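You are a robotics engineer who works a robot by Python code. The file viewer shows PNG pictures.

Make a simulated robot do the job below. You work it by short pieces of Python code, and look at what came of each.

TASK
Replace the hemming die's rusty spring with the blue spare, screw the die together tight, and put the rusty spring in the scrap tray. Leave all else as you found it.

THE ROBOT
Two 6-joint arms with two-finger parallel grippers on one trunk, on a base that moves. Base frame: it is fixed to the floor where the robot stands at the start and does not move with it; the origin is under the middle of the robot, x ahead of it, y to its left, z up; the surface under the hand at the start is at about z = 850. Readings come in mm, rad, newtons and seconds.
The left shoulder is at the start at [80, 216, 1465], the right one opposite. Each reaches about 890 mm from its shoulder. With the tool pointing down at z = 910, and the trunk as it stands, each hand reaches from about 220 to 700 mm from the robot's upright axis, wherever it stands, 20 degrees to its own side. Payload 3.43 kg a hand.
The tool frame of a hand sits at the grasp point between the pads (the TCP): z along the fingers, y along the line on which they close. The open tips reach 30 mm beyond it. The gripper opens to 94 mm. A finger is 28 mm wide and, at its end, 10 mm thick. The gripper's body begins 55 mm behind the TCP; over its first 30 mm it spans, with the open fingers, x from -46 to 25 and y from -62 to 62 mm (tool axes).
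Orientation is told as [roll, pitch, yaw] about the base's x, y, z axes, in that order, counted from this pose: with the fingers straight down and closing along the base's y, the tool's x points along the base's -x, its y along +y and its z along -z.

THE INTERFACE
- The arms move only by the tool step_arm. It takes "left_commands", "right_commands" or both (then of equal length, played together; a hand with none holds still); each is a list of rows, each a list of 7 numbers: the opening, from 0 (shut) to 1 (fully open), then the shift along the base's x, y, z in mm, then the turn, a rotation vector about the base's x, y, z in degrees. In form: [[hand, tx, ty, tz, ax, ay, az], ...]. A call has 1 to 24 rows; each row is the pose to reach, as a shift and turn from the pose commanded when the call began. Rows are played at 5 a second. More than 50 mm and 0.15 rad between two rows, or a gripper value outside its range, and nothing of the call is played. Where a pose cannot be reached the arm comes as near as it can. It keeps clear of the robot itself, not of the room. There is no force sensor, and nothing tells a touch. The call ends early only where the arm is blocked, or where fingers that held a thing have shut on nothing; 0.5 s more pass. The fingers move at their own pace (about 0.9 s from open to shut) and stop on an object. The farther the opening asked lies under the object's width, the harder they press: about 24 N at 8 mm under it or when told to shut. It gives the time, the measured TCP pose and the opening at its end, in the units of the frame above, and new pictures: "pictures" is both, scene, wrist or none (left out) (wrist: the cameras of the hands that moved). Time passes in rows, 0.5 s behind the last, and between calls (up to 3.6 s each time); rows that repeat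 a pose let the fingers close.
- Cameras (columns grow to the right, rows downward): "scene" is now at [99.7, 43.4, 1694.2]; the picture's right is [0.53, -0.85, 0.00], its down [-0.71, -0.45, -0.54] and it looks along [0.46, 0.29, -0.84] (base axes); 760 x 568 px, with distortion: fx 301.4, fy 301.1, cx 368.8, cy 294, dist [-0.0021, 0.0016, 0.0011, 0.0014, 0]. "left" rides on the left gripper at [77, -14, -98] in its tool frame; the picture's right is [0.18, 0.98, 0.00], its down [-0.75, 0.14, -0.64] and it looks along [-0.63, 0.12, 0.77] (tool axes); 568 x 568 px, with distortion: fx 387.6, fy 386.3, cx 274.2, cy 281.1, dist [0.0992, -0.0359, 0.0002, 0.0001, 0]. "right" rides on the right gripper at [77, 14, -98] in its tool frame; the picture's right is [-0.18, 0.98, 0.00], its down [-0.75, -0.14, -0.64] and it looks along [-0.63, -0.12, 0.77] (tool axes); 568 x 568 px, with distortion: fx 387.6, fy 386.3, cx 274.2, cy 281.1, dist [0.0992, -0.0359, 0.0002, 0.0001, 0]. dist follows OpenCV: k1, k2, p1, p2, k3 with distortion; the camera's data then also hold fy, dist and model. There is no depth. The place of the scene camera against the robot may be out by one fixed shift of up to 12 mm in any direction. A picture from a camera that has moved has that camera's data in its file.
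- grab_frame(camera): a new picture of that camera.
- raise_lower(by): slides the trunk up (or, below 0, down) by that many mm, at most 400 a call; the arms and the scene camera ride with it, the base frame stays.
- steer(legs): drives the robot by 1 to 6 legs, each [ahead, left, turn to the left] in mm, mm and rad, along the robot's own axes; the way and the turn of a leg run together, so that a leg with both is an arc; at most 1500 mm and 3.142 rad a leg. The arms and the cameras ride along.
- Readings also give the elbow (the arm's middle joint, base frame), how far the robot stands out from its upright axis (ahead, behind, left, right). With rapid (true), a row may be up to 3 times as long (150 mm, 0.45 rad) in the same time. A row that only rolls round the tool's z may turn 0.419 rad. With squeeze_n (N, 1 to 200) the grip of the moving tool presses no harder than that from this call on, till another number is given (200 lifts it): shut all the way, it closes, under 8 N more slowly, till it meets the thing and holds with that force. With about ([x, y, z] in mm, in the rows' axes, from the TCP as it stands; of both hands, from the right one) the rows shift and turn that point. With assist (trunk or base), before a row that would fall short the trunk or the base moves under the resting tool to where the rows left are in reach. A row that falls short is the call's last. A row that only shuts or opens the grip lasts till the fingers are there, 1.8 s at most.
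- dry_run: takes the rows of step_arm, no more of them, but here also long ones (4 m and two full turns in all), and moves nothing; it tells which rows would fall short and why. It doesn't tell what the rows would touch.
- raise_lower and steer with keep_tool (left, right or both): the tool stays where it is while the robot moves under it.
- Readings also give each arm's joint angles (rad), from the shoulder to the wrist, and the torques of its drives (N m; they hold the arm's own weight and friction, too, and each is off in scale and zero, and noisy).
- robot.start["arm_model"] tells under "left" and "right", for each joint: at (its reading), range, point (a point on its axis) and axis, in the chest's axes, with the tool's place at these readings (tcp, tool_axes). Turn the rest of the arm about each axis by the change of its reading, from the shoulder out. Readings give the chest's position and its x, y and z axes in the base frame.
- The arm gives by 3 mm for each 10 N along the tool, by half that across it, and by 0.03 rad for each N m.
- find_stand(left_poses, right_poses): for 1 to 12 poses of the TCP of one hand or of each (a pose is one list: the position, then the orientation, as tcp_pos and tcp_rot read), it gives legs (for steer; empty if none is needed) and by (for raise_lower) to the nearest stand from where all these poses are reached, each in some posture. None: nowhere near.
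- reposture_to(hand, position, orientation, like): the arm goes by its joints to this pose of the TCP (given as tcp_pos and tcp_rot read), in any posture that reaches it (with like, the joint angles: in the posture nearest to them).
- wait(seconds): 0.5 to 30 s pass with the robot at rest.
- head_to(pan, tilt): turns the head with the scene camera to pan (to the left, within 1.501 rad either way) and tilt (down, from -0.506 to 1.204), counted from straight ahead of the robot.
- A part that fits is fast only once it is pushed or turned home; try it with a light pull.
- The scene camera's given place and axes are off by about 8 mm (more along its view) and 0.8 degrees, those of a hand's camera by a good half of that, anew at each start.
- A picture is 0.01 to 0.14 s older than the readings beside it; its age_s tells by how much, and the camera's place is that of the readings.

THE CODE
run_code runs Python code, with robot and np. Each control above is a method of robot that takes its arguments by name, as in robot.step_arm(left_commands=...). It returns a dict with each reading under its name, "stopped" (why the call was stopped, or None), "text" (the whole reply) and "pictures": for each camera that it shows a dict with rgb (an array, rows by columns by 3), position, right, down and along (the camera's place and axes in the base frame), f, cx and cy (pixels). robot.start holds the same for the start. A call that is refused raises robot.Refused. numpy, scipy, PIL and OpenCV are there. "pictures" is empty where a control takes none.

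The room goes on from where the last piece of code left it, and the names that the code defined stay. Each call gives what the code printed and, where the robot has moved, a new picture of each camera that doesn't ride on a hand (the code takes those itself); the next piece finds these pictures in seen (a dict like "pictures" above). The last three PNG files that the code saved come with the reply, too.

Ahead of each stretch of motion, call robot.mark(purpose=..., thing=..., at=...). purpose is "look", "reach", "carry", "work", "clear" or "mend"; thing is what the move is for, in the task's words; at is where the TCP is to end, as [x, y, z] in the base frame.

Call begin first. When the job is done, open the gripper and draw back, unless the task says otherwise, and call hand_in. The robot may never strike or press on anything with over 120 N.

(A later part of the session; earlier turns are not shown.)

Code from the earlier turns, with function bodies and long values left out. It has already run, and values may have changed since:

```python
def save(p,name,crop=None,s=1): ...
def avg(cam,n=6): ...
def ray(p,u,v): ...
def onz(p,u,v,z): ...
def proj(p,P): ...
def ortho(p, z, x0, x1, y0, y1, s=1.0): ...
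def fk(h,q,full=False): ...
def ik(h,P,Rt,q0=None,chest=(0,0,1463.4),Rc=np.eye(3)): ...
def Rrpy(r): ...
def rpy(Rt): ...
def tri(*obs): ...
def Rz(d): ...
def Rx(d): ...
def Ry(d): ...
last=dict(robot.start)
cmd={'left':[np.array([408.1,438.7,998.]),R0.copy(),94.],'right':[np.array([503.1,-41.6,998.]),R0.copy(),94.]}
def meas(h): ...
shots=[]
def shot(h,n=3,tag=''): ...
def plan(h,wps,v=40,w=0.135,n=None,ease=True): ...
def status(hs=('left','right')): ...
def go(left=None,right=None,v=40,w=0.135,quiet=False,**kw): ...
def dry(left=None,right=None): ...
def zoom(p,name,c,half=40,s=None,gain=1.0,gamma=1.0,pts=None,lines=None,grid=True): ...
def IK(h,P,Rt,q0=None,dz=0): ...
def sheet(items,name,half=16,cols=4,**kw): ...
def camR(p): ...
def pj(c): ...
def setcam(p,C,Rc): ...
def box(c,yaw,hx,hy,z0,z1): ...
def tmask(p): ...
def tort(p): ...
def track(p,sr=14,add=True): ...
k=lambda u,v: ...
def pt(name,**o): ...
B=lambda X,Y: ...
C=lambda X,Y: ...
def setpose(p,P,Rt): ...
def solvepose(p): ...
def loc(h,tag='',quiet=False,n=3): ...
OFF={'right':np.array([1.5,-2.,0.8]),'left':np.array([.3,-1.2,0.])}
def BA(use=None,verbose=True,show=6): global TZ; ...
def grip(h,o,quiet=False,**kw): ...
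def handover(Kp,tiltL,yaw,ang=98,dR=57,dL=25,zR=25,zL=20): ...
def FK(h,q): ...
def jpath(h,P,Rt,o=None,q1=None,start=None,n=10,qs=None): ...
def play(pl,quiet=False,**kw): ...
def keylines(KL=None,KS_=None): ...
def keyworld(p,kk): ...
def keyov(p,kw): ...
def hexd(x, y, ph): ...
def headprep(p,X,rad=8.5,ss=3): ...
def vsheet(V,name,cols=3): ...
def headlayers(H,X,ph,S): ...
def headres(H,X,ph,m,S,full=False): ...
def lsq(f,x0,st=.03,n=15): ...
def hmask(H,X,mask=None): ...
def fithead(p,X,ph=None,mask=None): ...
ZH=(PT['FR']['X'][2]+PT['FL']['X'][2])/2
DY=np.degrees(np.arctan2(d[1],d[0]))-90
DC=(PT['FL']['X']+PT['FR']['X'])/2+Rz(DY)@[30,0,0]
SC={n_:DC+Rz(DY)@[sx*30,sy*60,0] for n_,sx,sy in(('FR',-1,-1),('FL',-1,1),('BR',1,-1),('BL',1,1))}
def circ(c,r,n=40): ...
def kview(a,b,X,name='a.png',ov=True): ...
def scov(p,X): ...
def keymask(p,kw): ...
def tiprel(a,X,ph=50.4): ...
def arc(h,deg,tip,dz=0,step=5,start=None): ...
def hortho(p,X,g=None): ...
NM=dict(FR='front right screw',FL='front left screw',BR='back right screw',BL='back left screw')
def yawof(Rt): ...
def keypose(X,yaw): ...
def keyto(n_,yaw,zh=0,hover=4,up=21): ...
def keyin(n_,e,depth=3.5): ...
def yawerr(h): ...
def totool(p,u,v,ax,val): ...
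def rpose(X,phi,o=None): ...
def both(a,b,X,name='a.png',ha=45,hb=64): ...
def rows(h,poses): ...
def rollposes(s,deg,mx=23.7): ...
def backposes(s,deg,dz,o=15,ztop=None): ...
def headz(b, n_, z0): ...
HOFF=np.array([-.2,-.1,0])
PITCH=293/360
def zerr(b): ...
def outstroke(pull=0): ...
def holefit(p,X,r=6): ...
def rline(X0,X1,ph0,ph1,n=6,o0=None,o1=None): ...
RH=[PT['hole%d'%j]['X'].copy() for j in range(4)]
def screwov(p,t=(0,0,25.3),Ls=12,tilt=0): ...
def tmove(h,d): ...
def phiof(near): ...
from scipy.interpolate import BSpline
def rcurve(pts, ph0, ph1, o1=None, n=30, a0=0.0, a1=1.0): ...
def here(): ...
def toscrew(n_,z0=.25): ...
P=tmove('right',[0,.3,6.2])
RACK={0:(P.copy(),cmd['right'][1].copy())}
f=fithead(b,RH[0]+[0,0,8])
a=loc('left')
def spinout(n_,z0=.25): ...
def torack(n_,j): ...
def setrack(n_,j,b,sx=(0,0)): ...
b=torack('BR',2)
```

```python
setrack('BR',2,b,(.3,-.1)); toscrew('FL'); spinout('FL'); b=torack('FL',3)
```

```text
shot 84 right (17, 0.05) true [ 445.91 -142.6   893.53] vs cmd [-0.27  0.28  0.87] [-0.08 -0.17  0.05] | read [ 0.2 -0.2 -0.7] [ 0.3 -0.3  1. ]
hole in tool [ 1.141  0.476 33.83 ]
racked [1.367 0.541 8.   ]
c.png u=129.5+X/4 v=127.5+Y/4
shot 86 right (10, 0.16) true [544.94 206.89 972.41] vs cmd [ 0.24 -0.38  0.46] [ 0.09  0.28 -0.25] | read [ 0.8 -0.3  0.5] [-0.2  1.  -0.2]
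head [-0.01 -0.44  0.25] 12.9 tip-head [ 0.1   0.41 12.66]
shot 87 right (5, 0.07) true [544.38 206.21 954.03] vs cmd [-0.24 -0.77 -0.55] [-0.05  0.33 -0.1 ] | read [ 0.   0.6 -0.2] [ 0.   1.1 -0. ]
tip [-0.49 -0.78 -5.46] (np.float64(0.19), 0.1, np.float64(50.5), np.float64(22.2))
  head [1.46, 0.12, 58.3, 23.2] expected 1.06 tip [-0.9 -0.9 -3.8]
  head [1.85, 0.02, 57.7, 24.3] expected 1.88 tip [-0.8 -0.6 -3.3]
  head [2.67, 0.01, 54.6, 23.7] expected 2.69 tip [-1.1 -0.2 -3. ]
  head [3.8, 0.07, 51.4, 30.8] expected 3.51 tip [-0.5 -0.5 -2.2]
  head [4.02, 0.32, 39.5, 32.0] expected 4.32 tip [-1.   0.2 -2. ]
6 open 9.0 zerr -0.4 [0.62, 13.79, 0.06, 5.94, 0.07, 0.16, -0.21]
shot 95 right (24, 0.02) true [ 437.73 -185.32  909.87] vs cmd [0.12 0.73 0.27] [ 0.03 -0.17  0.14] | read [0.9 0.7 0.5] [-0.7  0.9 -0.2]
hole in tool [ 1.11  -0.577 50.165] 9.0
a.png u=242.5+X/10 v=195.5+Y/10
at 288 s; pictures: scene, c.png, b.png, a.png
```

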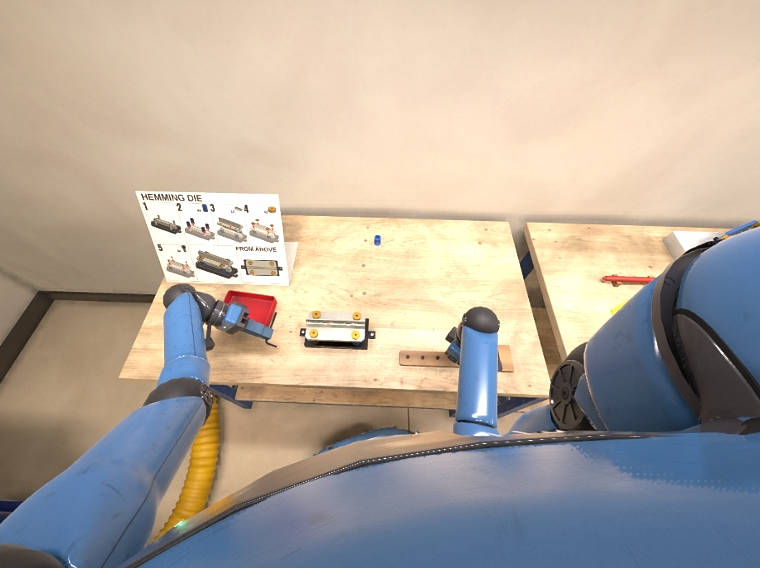

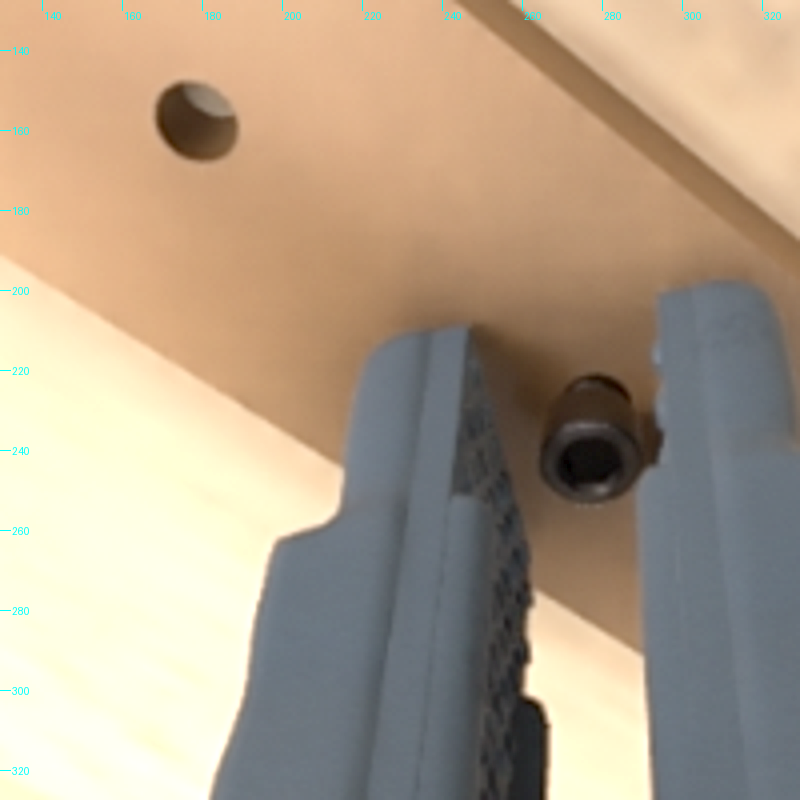

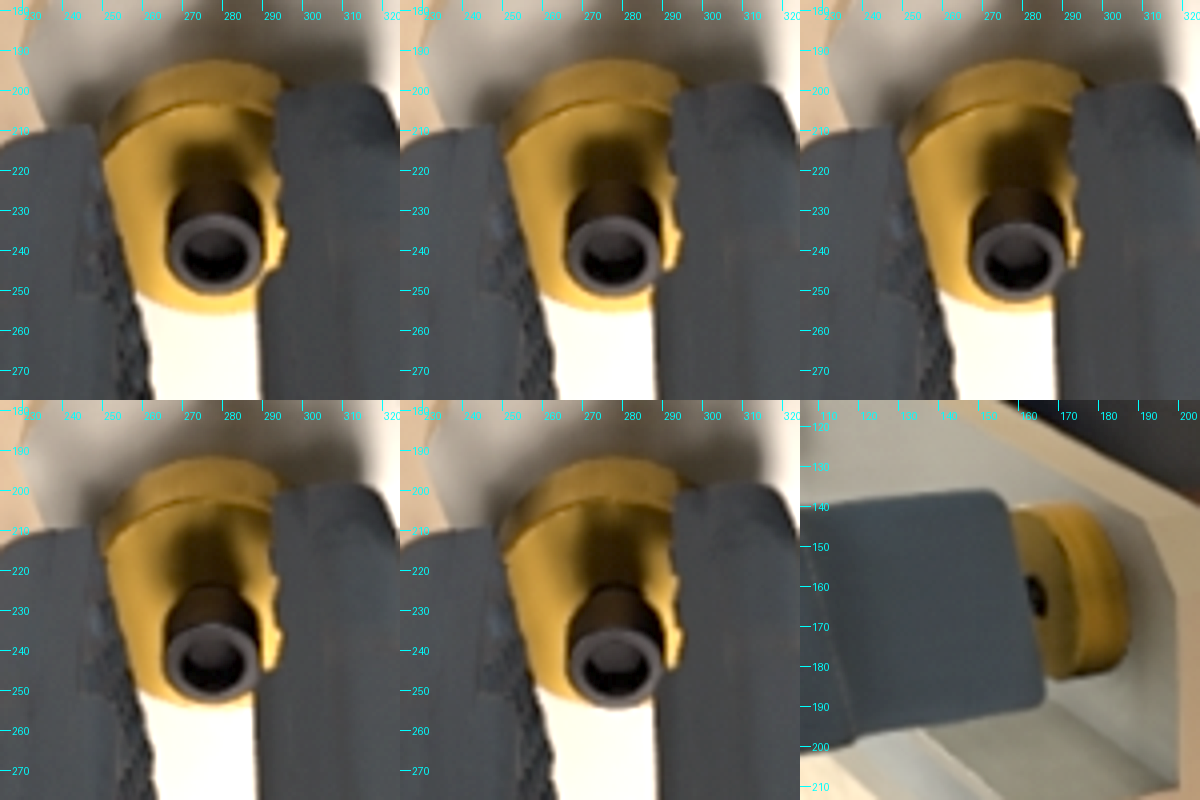

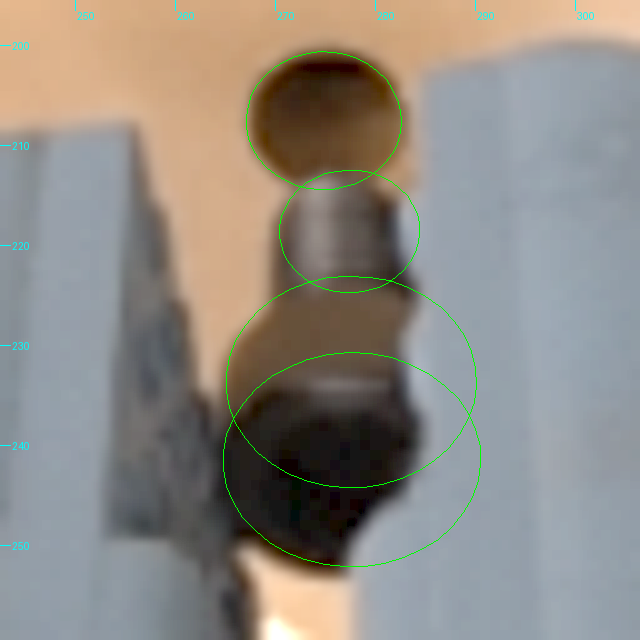

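```python
setrack('FL',3,b,(.1,-.1)); a=loc('left'); save(a,'l.png',(0,30,330,330),3.3)
S_=avg('scene',6); save(S_,'s.png',(270,200,550,400),4)
zoom(shots[15],'a.png',(430,300),(110,90),s=5,gain=1.2);
```

```text
shot 96 right (13, 0.04) true [ 437.09 -187.06  892.68] vs cmd [-0.15 -0.2  -0.16] [ 0.06 -0.26  0.22] | read [-0.6 -0.3  0.3] [-0.9  2.  -1. ]
hole in tool [-0.502  0.33  32.979]
racked [ 0.44 -0.12  8.  ]
c.png u=129.5+X/4 v=127.5+Y/4
shot 98 left (15, 0.1) true [553.96 345.78 959.55] vs cmd [ 0.01 -1.18 -0.45] [-0.22 -0.11  0.01] | read [-0.1  0.  -0.2] [ 1.3 -1.8  0. ]
a.png u=319.5+X/5 v=209.5+Y/5
at 290 s; pictures: scene, l.png, s.png, a.png
```

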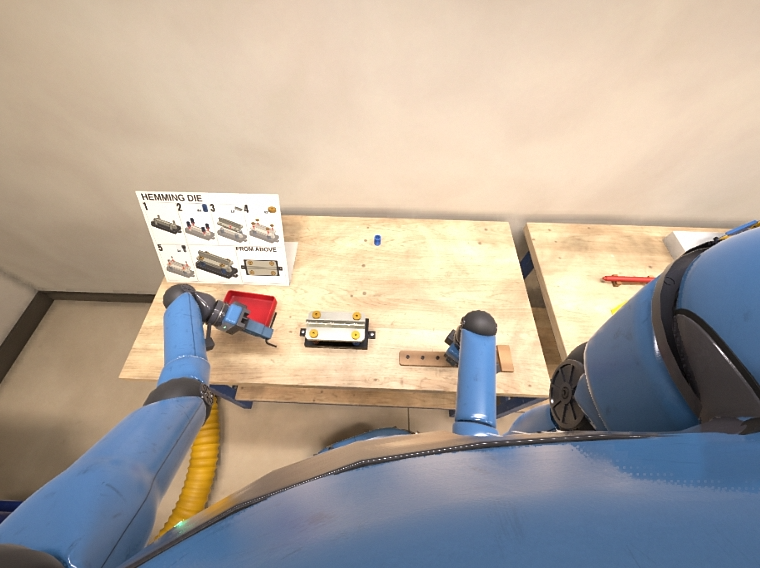

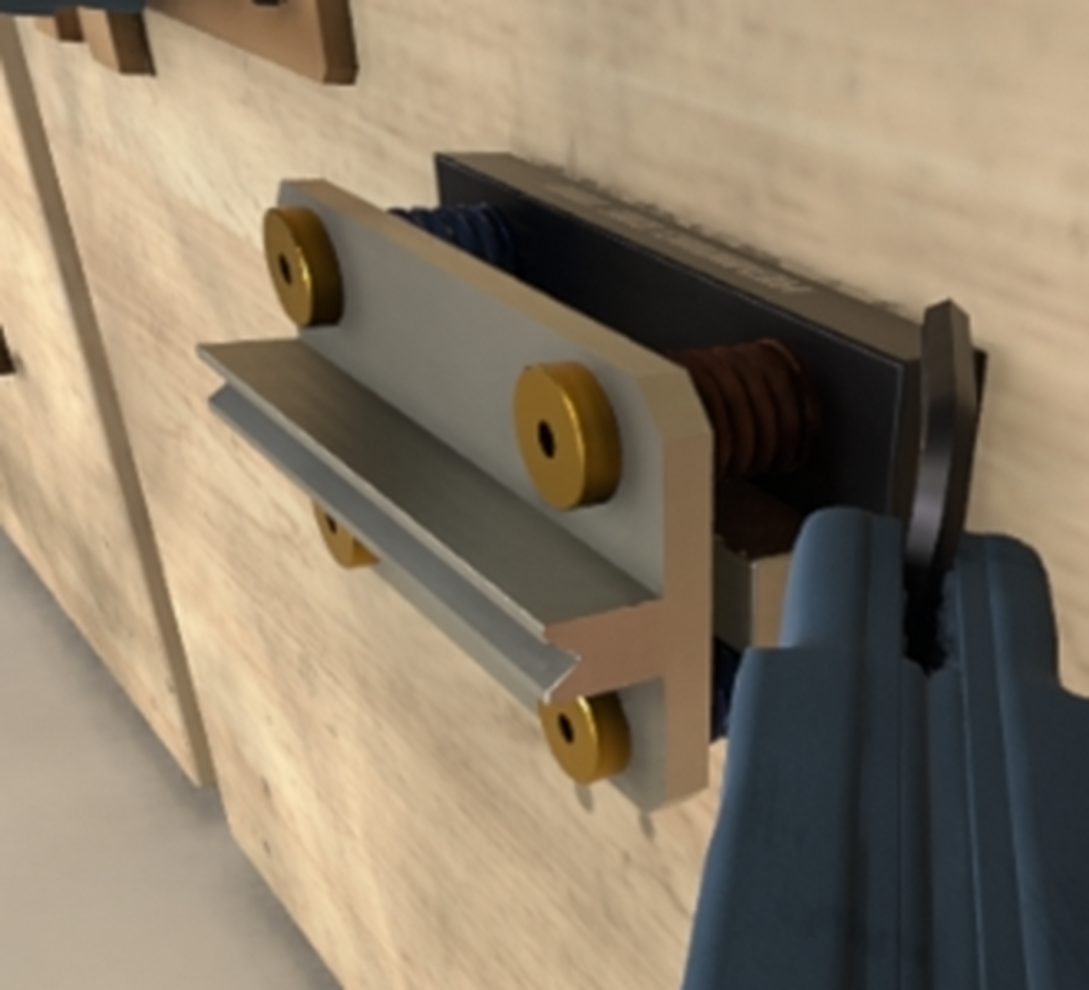

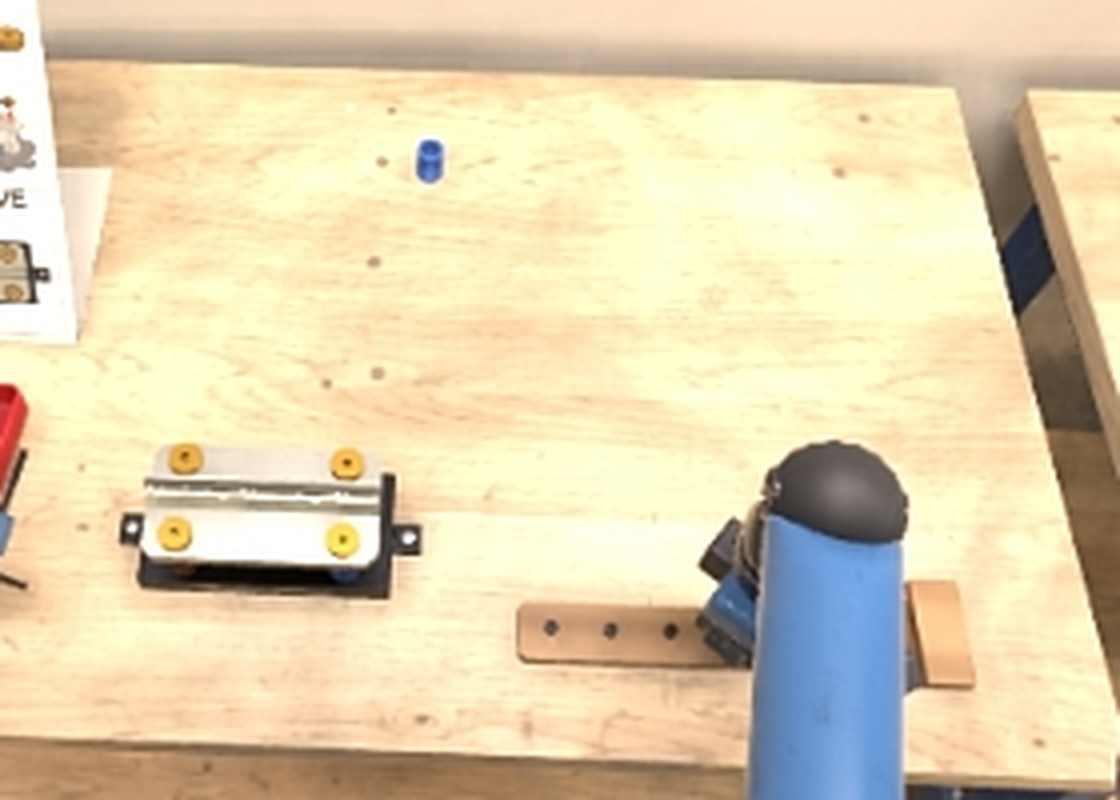

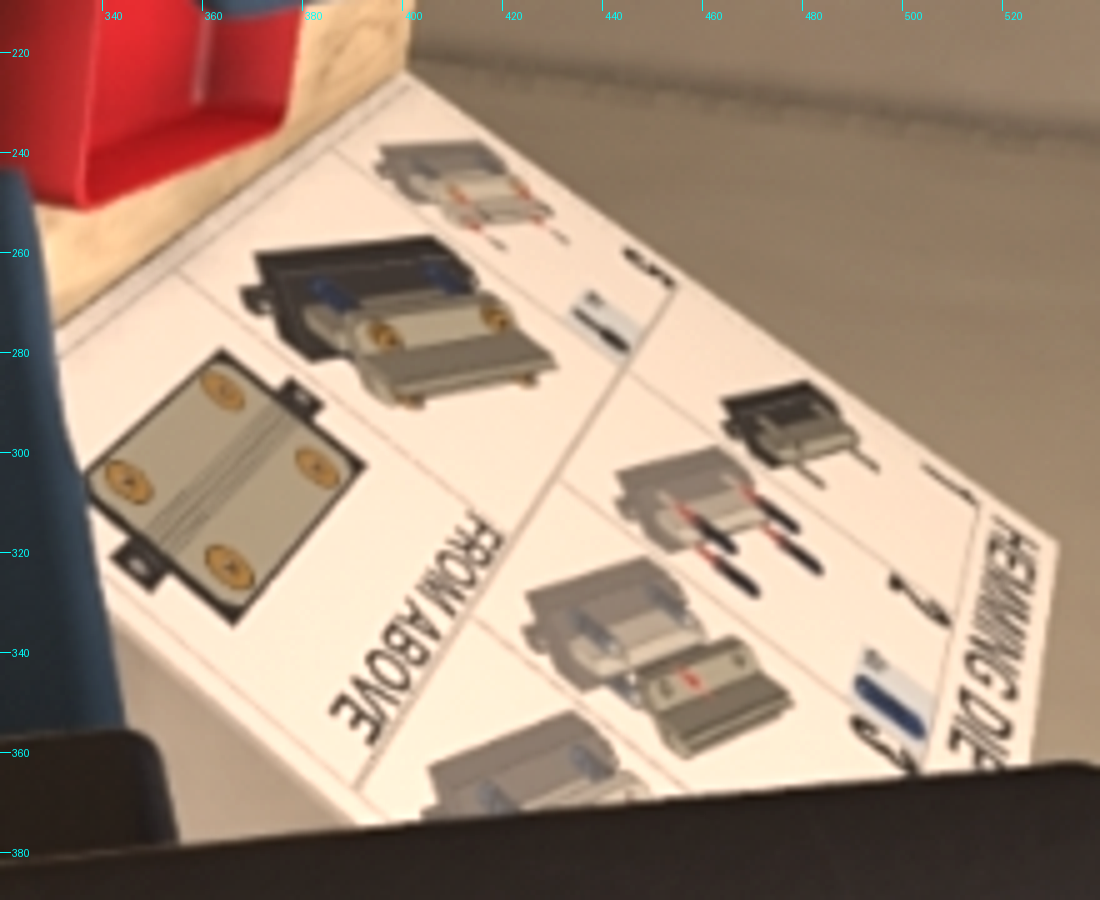

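```python
DC2=np.r_[DC[:2]+HOFF[:2],0]
H_=here(); end=DC2+[0,0,976]
robot.mark(purpose='reach',thing='top plate of the die',at=(DC2+[0,0,953]).round().tolist())
go(right=rcurve([H_+[0,0,45],np.r_[H_[:2]*.6+DC2[:2]*.4,1005],DC2+[0,0,1005],end],phiof(50),90,28,a0=.08),v=35,w=.14)
b=loc('right');save(b,'r.png',s=1.8)
```

```text
right P [565.1 143.9 975.6] err [ 0.9  0.8 -0.3] rerr [ 0.04 -0.12  0.06] open 28.1 q [-0.417, 0.232, 0.0, 1.52, 0.0, -1.751, -0.812] tq [1.17, 12.01, 0.39, 6.47, 0.16, 0.2, -0.19]
t 293.2 chest [84.7, 97.6, 1504.9]
shot 99 right (54, 0.05) true [564.62 143.75 974.88] vs cmd [ 0.37  0.65 -1.02] [ 0.05 -0.03  0.  ] | read [0.5 0.2 0.7] [-0.3  0.4 -1.2]
at 293 s; pictures: scene, r.png
```

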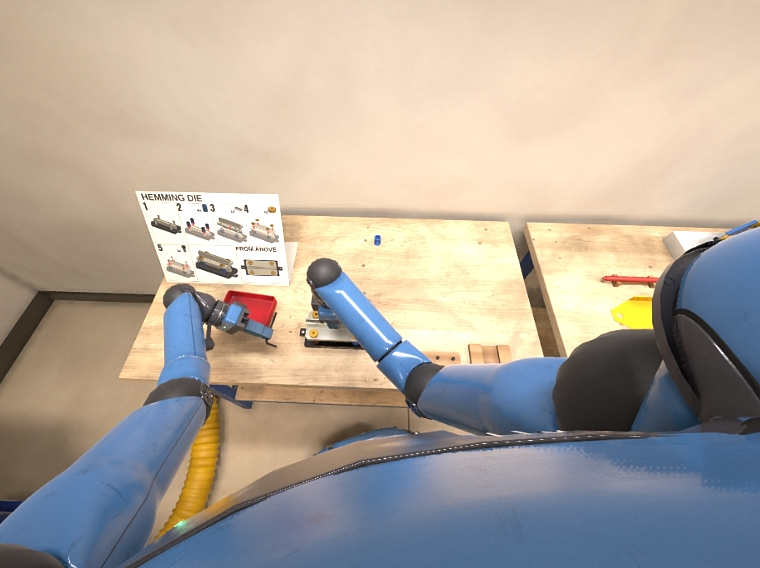

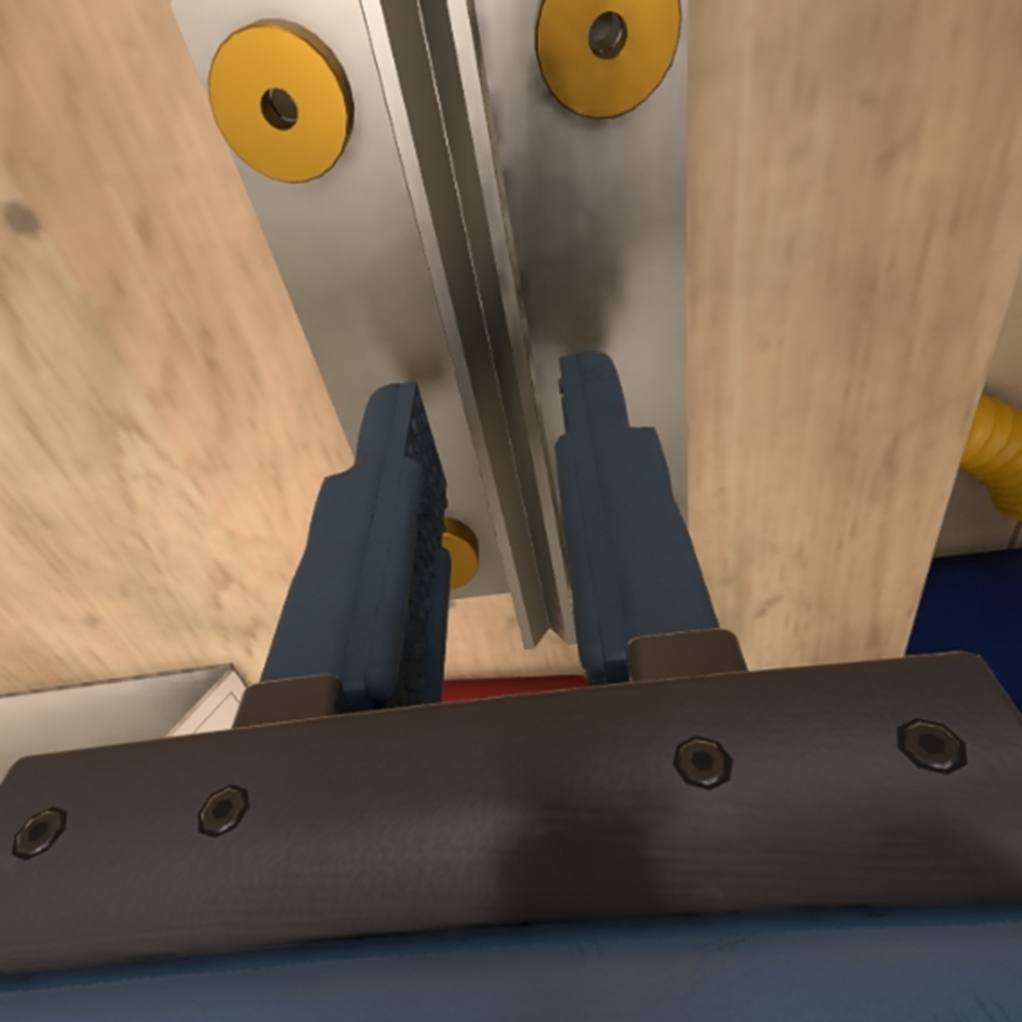

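```python
e=b['Pt']-DC2; P=cmd['right'][0]-[e[0]*.7,e[1]*.7,0]; P[2]=953.8
go(right=[(P,None,None)],v=10,quiet=True)
b=loc('right'); print(b['Pt']-DC2); PL_PRE=b
grip('right',0); PLATEPICK=list(cmd['right']); b0=loc('right'); a0=loc('left'); print(b0['Pt']-DC2)
robot.mark(purpose='carry',thing='top plate of the die',at=[610,-90,898])
go(right=[(P+[0,0,6],None,None)],v=2.5)
b=loc('right'); a=loc('left'); save(b,'r.png',s=1.8); save(a,'l.png',(0,30,330,330),3.3)
```

```text
shot 100 right (38, 0.06) true [563.54 142.5  953.45] vs cmd [-0.31  0.14 -0.35] [ 0.11 -0.07 -0.05] | read [ 0.3 -0.2  0.6] [ 0.2  0.8 -0.3]
[ -0.505  -0.193 953.447]
right P [563.8 142.3 953.8] err [-0.1 -0.1  0. ] rerr [ 0.03 -0.18 -0.05] open 16.0 q [-0.415, 0.223, 0.0, 1.463, 0.0, -1.684, -0.812] tq [0.34, 12.71, 0.22, 5.87, 0.25, -0.06, -0.13]
t 295.0 chest [84.9, 98.0, 1504.9]
shot 101 right (44, 0.07) true [563.68 142.53 953.2 ] vs cmd [-0.18  0.17 -0.6 ] [ 0.12 -0.12 -0.03] | read [ 0.1 -0.2  0.6] [ 0.1  0.8 -0.3]
shot 102 left (11, 0.12) true [554.2  345.65 959.34] vs cmd [ 0.25 -1.31 -0.66] [-0.22 -0.09  0.04] | read [-0.1  0.2 -0. ] [ 1.3 -1.6  0.1]
[ -0.373  -0.163 953.196]
right P [563.8 142.3 953.8] err [-0.1 -0.1 -6. ] rerr [ 0.05 -0.07 -0.05] open 16.0 q [-0.415, 0.22, 0.0, 1.471, 0.0, -1.688, -0.812] tq [0.52, 16.81, 0.22, 10.2, 0.21, -0.47, -0.12]
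t 295.9 chest [86.3, 97.5, 1504.4]
shot 103 right (44, 0.06) true [563.66 142.5  953.22] vs cmd [-0.19  0.14 -6.58] [ 0.14 -0.03 -0.  ] | read [ 0.1 -0.2  0.6] [ 0.1  0.9 -0.2]
shot 104 left (11, 0.13) true [555.38 346.09 958.69] vs cmd [ 1.43 -0.87 -1.31] [-0.31 -0.09  0.  ] | read [-0.1  0.1 -0.4] [-0.1 -0.   0.2]
at 296 s; pictures: scene, r.png, l.png
```

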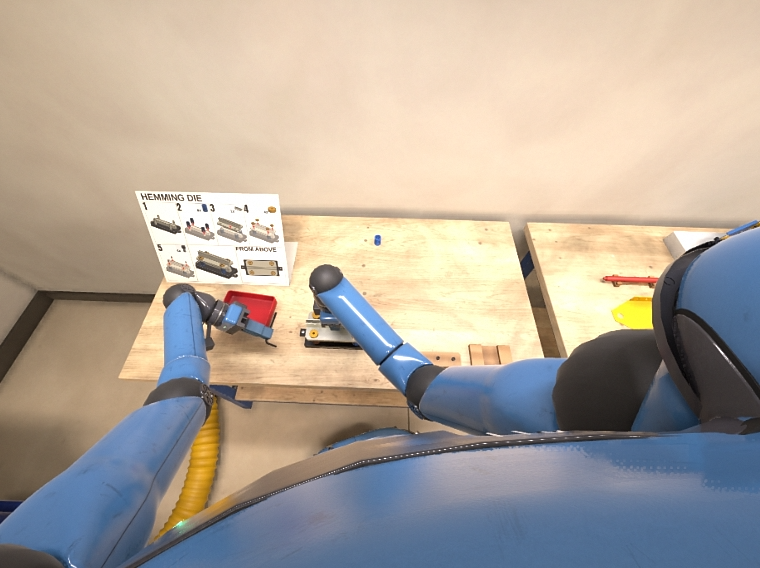

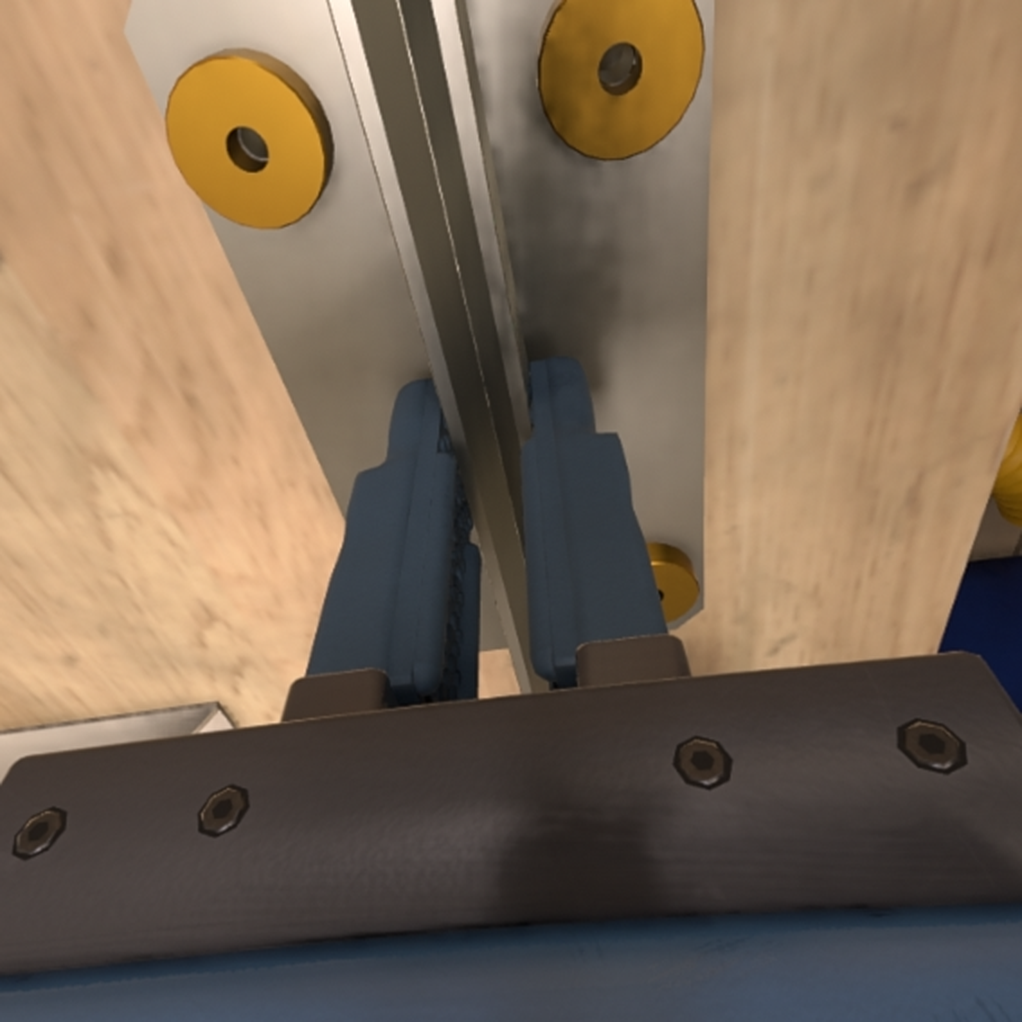

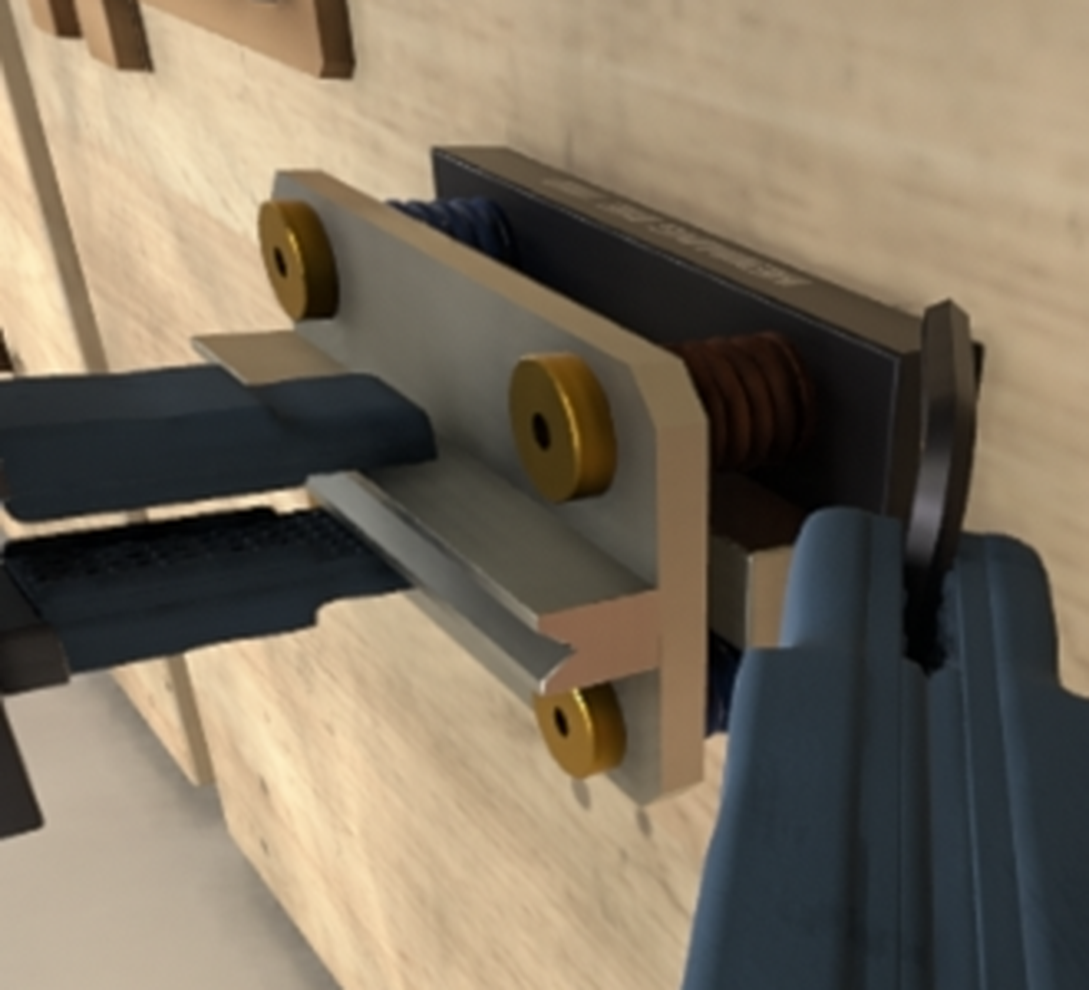

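```python
go(right=[(P+[0,0,10],None,None)],v=2.5)
b=loc('right'); a=loc('left'); save(b,'r.png',s=1.8); save(a,'l.png',(0,30,330,330),3.3)
```

```text
right P [562.4 141.8 958.6] err [-1.5 -0.6 -5.2] rerr [ 0.01  0.06 -0.22] open 16.0 q [-0.415, 0.222, 0.0, 1.48, 0.0, -1.7, -0.812] tq [0.77, 19.23, 0.38, 11.28, 0.05, -0.18, -0.06]
t 296.6 chest [86.2, 97.6, 1504.6]
shot 105 right (49, 0.07) true [563.64 142.42 956.87] vs cmd [-0.21  0.06 -6.93] [ 0.05  0.07 -0.02] | read [-1.2 -0.6  1.7] [-1.4  1.1  0.5]
shot 106 left (12, 0.13) true [555.21 346.04 958.74] vs cmd [ 1.26 -0.92 -1.26] [-0.31 -0.08  0.01] | read [-0.1  0.1 -0.4] [-0.  -0.   0.2]
at 297 s; pictures: scene, r.png, l.png
```

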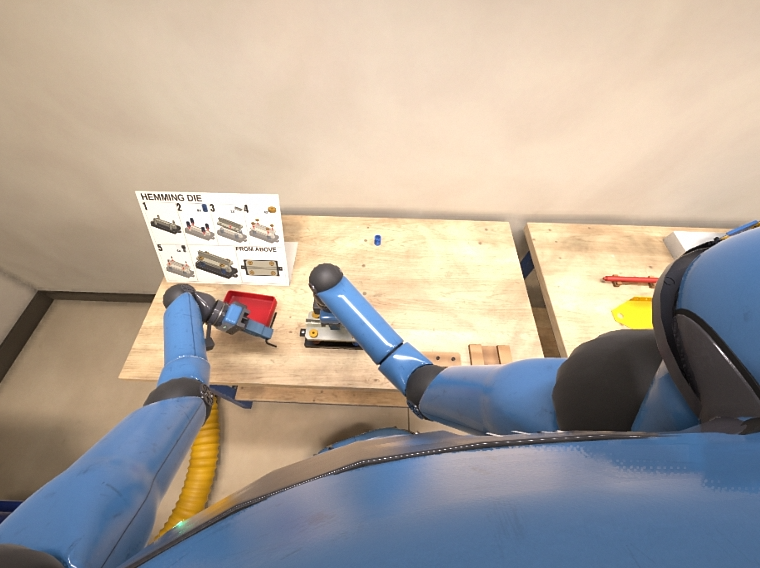

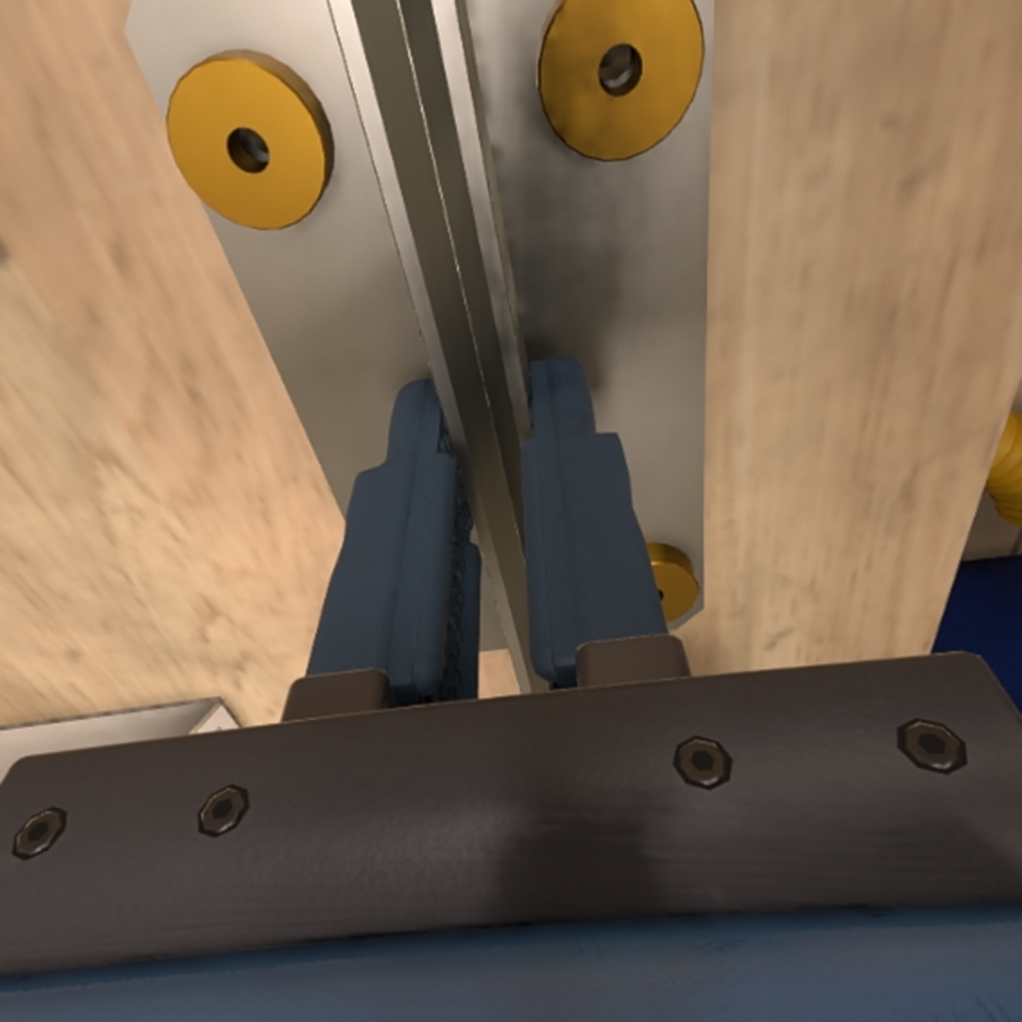

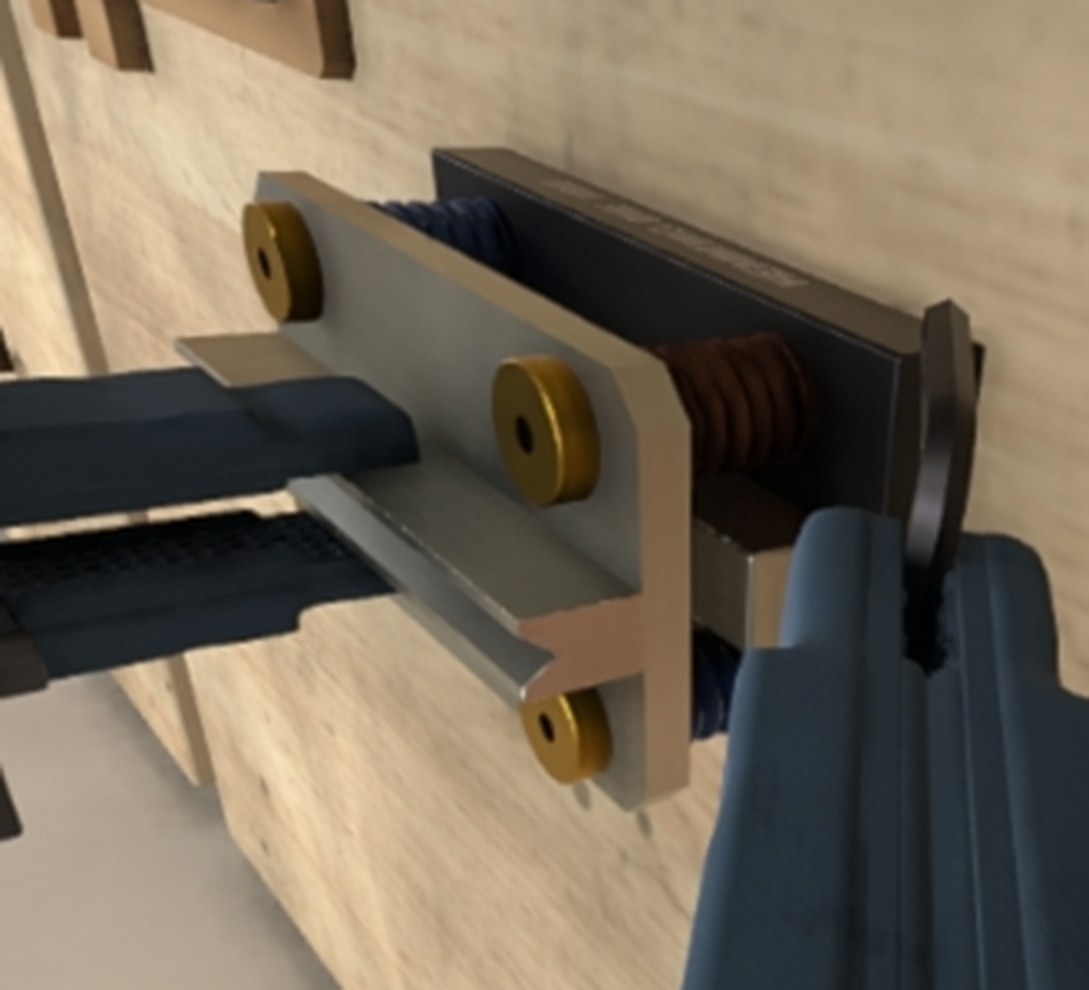

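```python
go(right=[(P+[0,0,26],None,None)],v=6)
b=loc('right'); a=loc('left'); save(a,'l.png',(0,30,330,330),3.3); PLATEUP=(b,a)
assert b['Pt'][2]>970
PP=np.array([600,-95,0.]); H_=here()
W=rcurve([H_+[0,0,12],PP+[0,0,H_[2]+12],PP+[0,0,914]],90,90)
def smooth(h,W,n):
    # even, bell-shaped speed along the waypoints
    d=[tuple(cmd[h])]+plan(h,W,n=400,ease=False); t=np.arange(1,n+1)/n; s=3*t*t-2*t**3
    return [d[int(round(x*400))] for x in s]
pl_=smooth('right',W,20); print([p[0].round() for p in pl_])
assert all(p[0][2]>979 or p[0][1]<-30 for p in pl_) and all(p[0][2]>940 or p[0][1]<-70 for p in pl_)
play({'right':pl_})
b=loc('right'); save(b,'r.png',s=1.8)
```

```text
right P [563.4 144.1 980. ] err [-0.5  1.7  0.2] rerr [-0.01 -0.06 -0.22] open 16.0 q [-0.417, 0.225, 0.0, 1.548, 0.0, -1.77, -0.81] tq [0.65, 18.34, 0.27, 11.39, 0.11, 0.07, -0.12]
t 298.2 chest [86.2, 97.5, 1504.6]
shot 107 right (68, 0.06) true [563.31 142.98 979.89] vs cmd [-0.54  0.62  0.09] [ 0.09  0.02 -0.07] | read [0.1 1.1 0.1] [-0.4 -0.2  0.3]
shot 108 left (10, 0.09) true [555.63 346.19 958.83] vs cmd [ 1.67 -0.77 -1.17] [-0.26 -0.1   0.01] | read [-0.   0.2 -0.5] [-0.   0.   0.1]
[array([564., 141., 982.]), array([565., 137., 984.]), array([566., 128., 987.]), array([568., 115., 989.]), array([570., 101., 990.]), array([573.,  84., 991.]), array([576.,  65., 991.]), array([579.,  46., 992.]), array([582.,  25., 992.]), array([585.,   4., 991.]), array([588., -17., 989.]), array([591., -36., 985.]), array([594., -55., 978.]), array([597., -71., 968.]), array([598., -83., 955.]), array([599., -89., 943.]), array([600., -93., 931.]), array([600., -94., 922.]), array([600., -95., 916.]), array([600., -95., 914.])]
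right P [599.  -94.1 914.4] err [-1.2  0.5  0.5] rerr [ 0.1  -0.08 -0.22] open 16.0 q [0.161, 0.117, 0.0, 1.482, 0.002, -1.597, -1.388] tq [0.64, 16.44, 0.05, 11.84, 0.12, 0.02, -0.11]
t 302.6 chest [86.6, 97.3, 1504.0]
shot 109 right (29, 0.09) true [599.53 -94.34 913.89] vs cmd [-0.67  0.26 -0.01] [ 0.1  -0.03 -0.11] | read [-0.5  0.2  0.5] [-0.   0.2 -0.5]
at 303 s; pictures: scene, l.png, r.png
```

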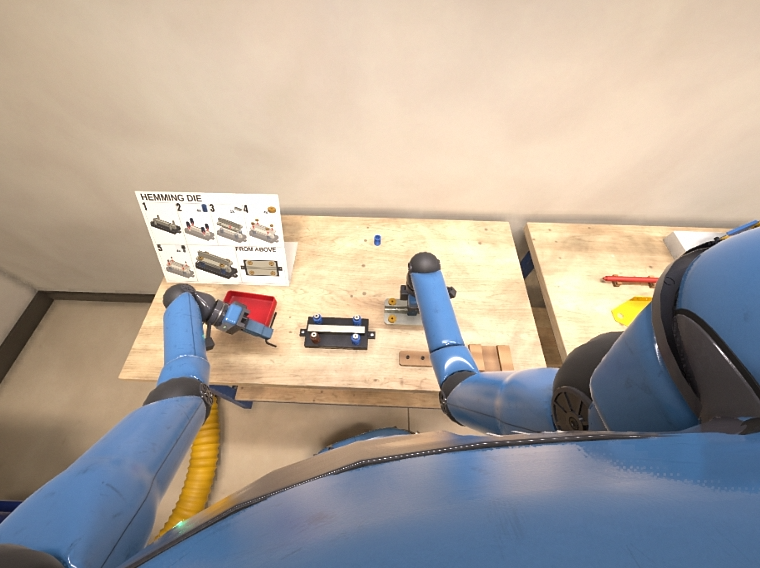

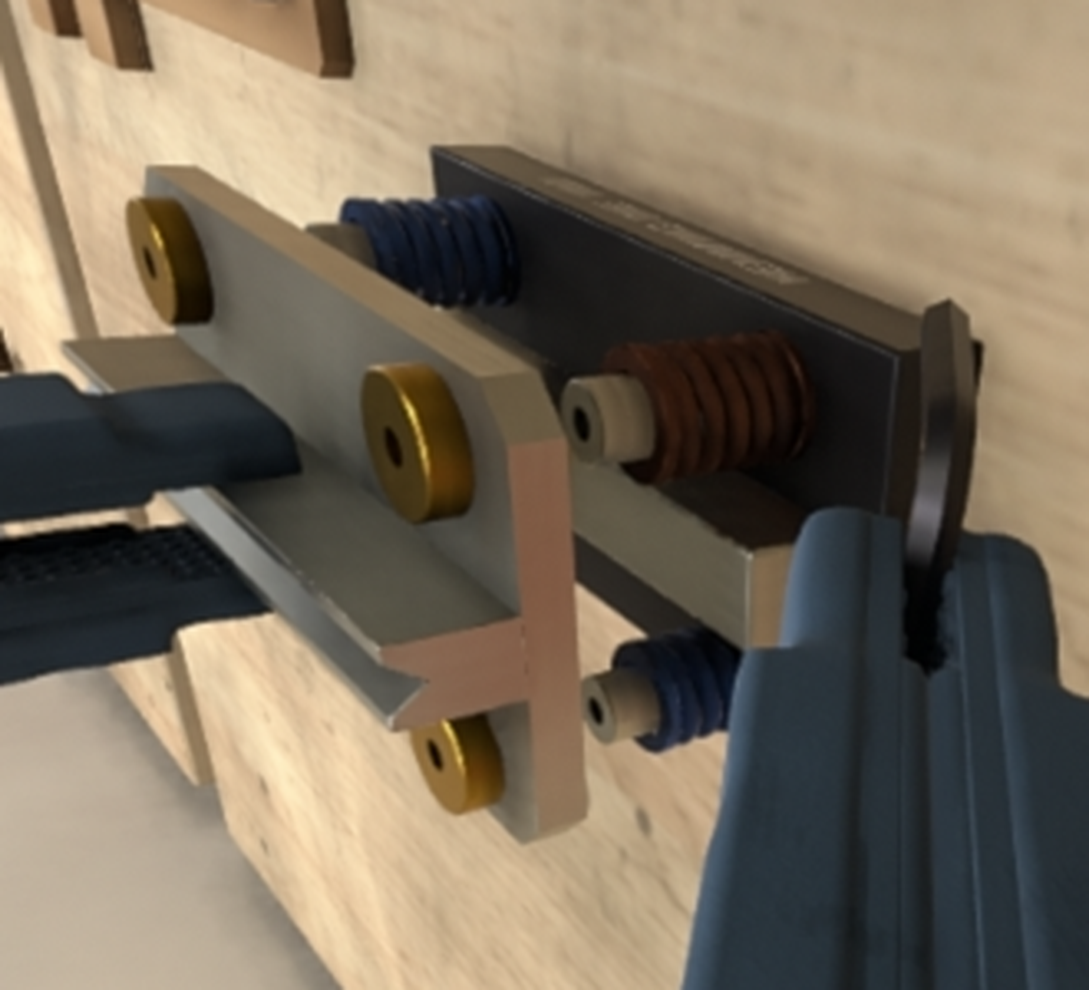

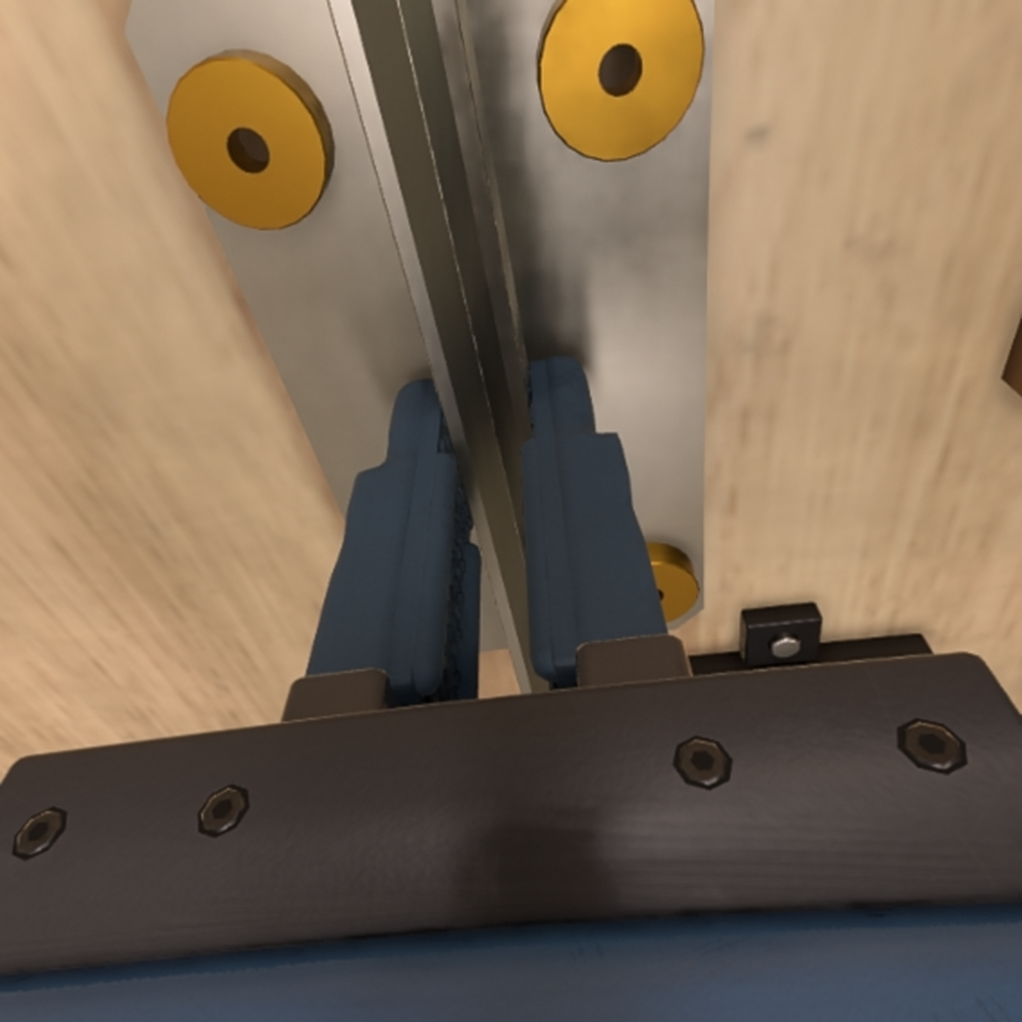

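```python
go(right=[(np.r_[cmd['right'][0][:2],900],None,None)],v=5,quiet=True) if 0 else None
P=cmd['right'][0].copy(); play({'right':[(np.r_[P[:2],z],cmd['right'][1],0) for z in(910,904,900,898,896.8)]})
b=loc('right'); assert b['Pt'][2]<898.6
PLATEDOWN=list(cmd['right']); PD=b
a=loc('left'); save(a,'l.png',s=1.8)
zoom(shots[40],'a.png',k(228,541),25,gain=1.2);
```

```text
right P [600.3 -94.3 898. ] err [0.1 0.3 1.2] rerr [ 0.1  -0.08 -0.22] open 16.0 q [0.159, 0.122, 0.0, 1.422, 0.0, -1.543, -1.386] tq [0.61, 16.13, 0.18, 9.86, 0.17, 0.25, -0.15]
t 303.9 chest [86.4, 97.4, 1504.1]
shot 110 right (29, 0.15) true [599.62 -94.31 897.31] vs cmd [-0.58  0.29  0.51] [ 0.1   0.03 -0.07] | read [0.7 0.  0.7] [-1.4  0.3  0.8]
shot 111 left (14, 0.15) true [555.58 345.54 958.94] vs cmd [ 1.62 -1.43 -1.06] [-0.21 -0.08 -0.  ] | read [0.  0.1 0.1] [-0.1 -0.9 -0.6]
a.png u=100.5+X/20 v=274.5+Y/20
at 304 s; pictures: scene, l.png, a.png
```

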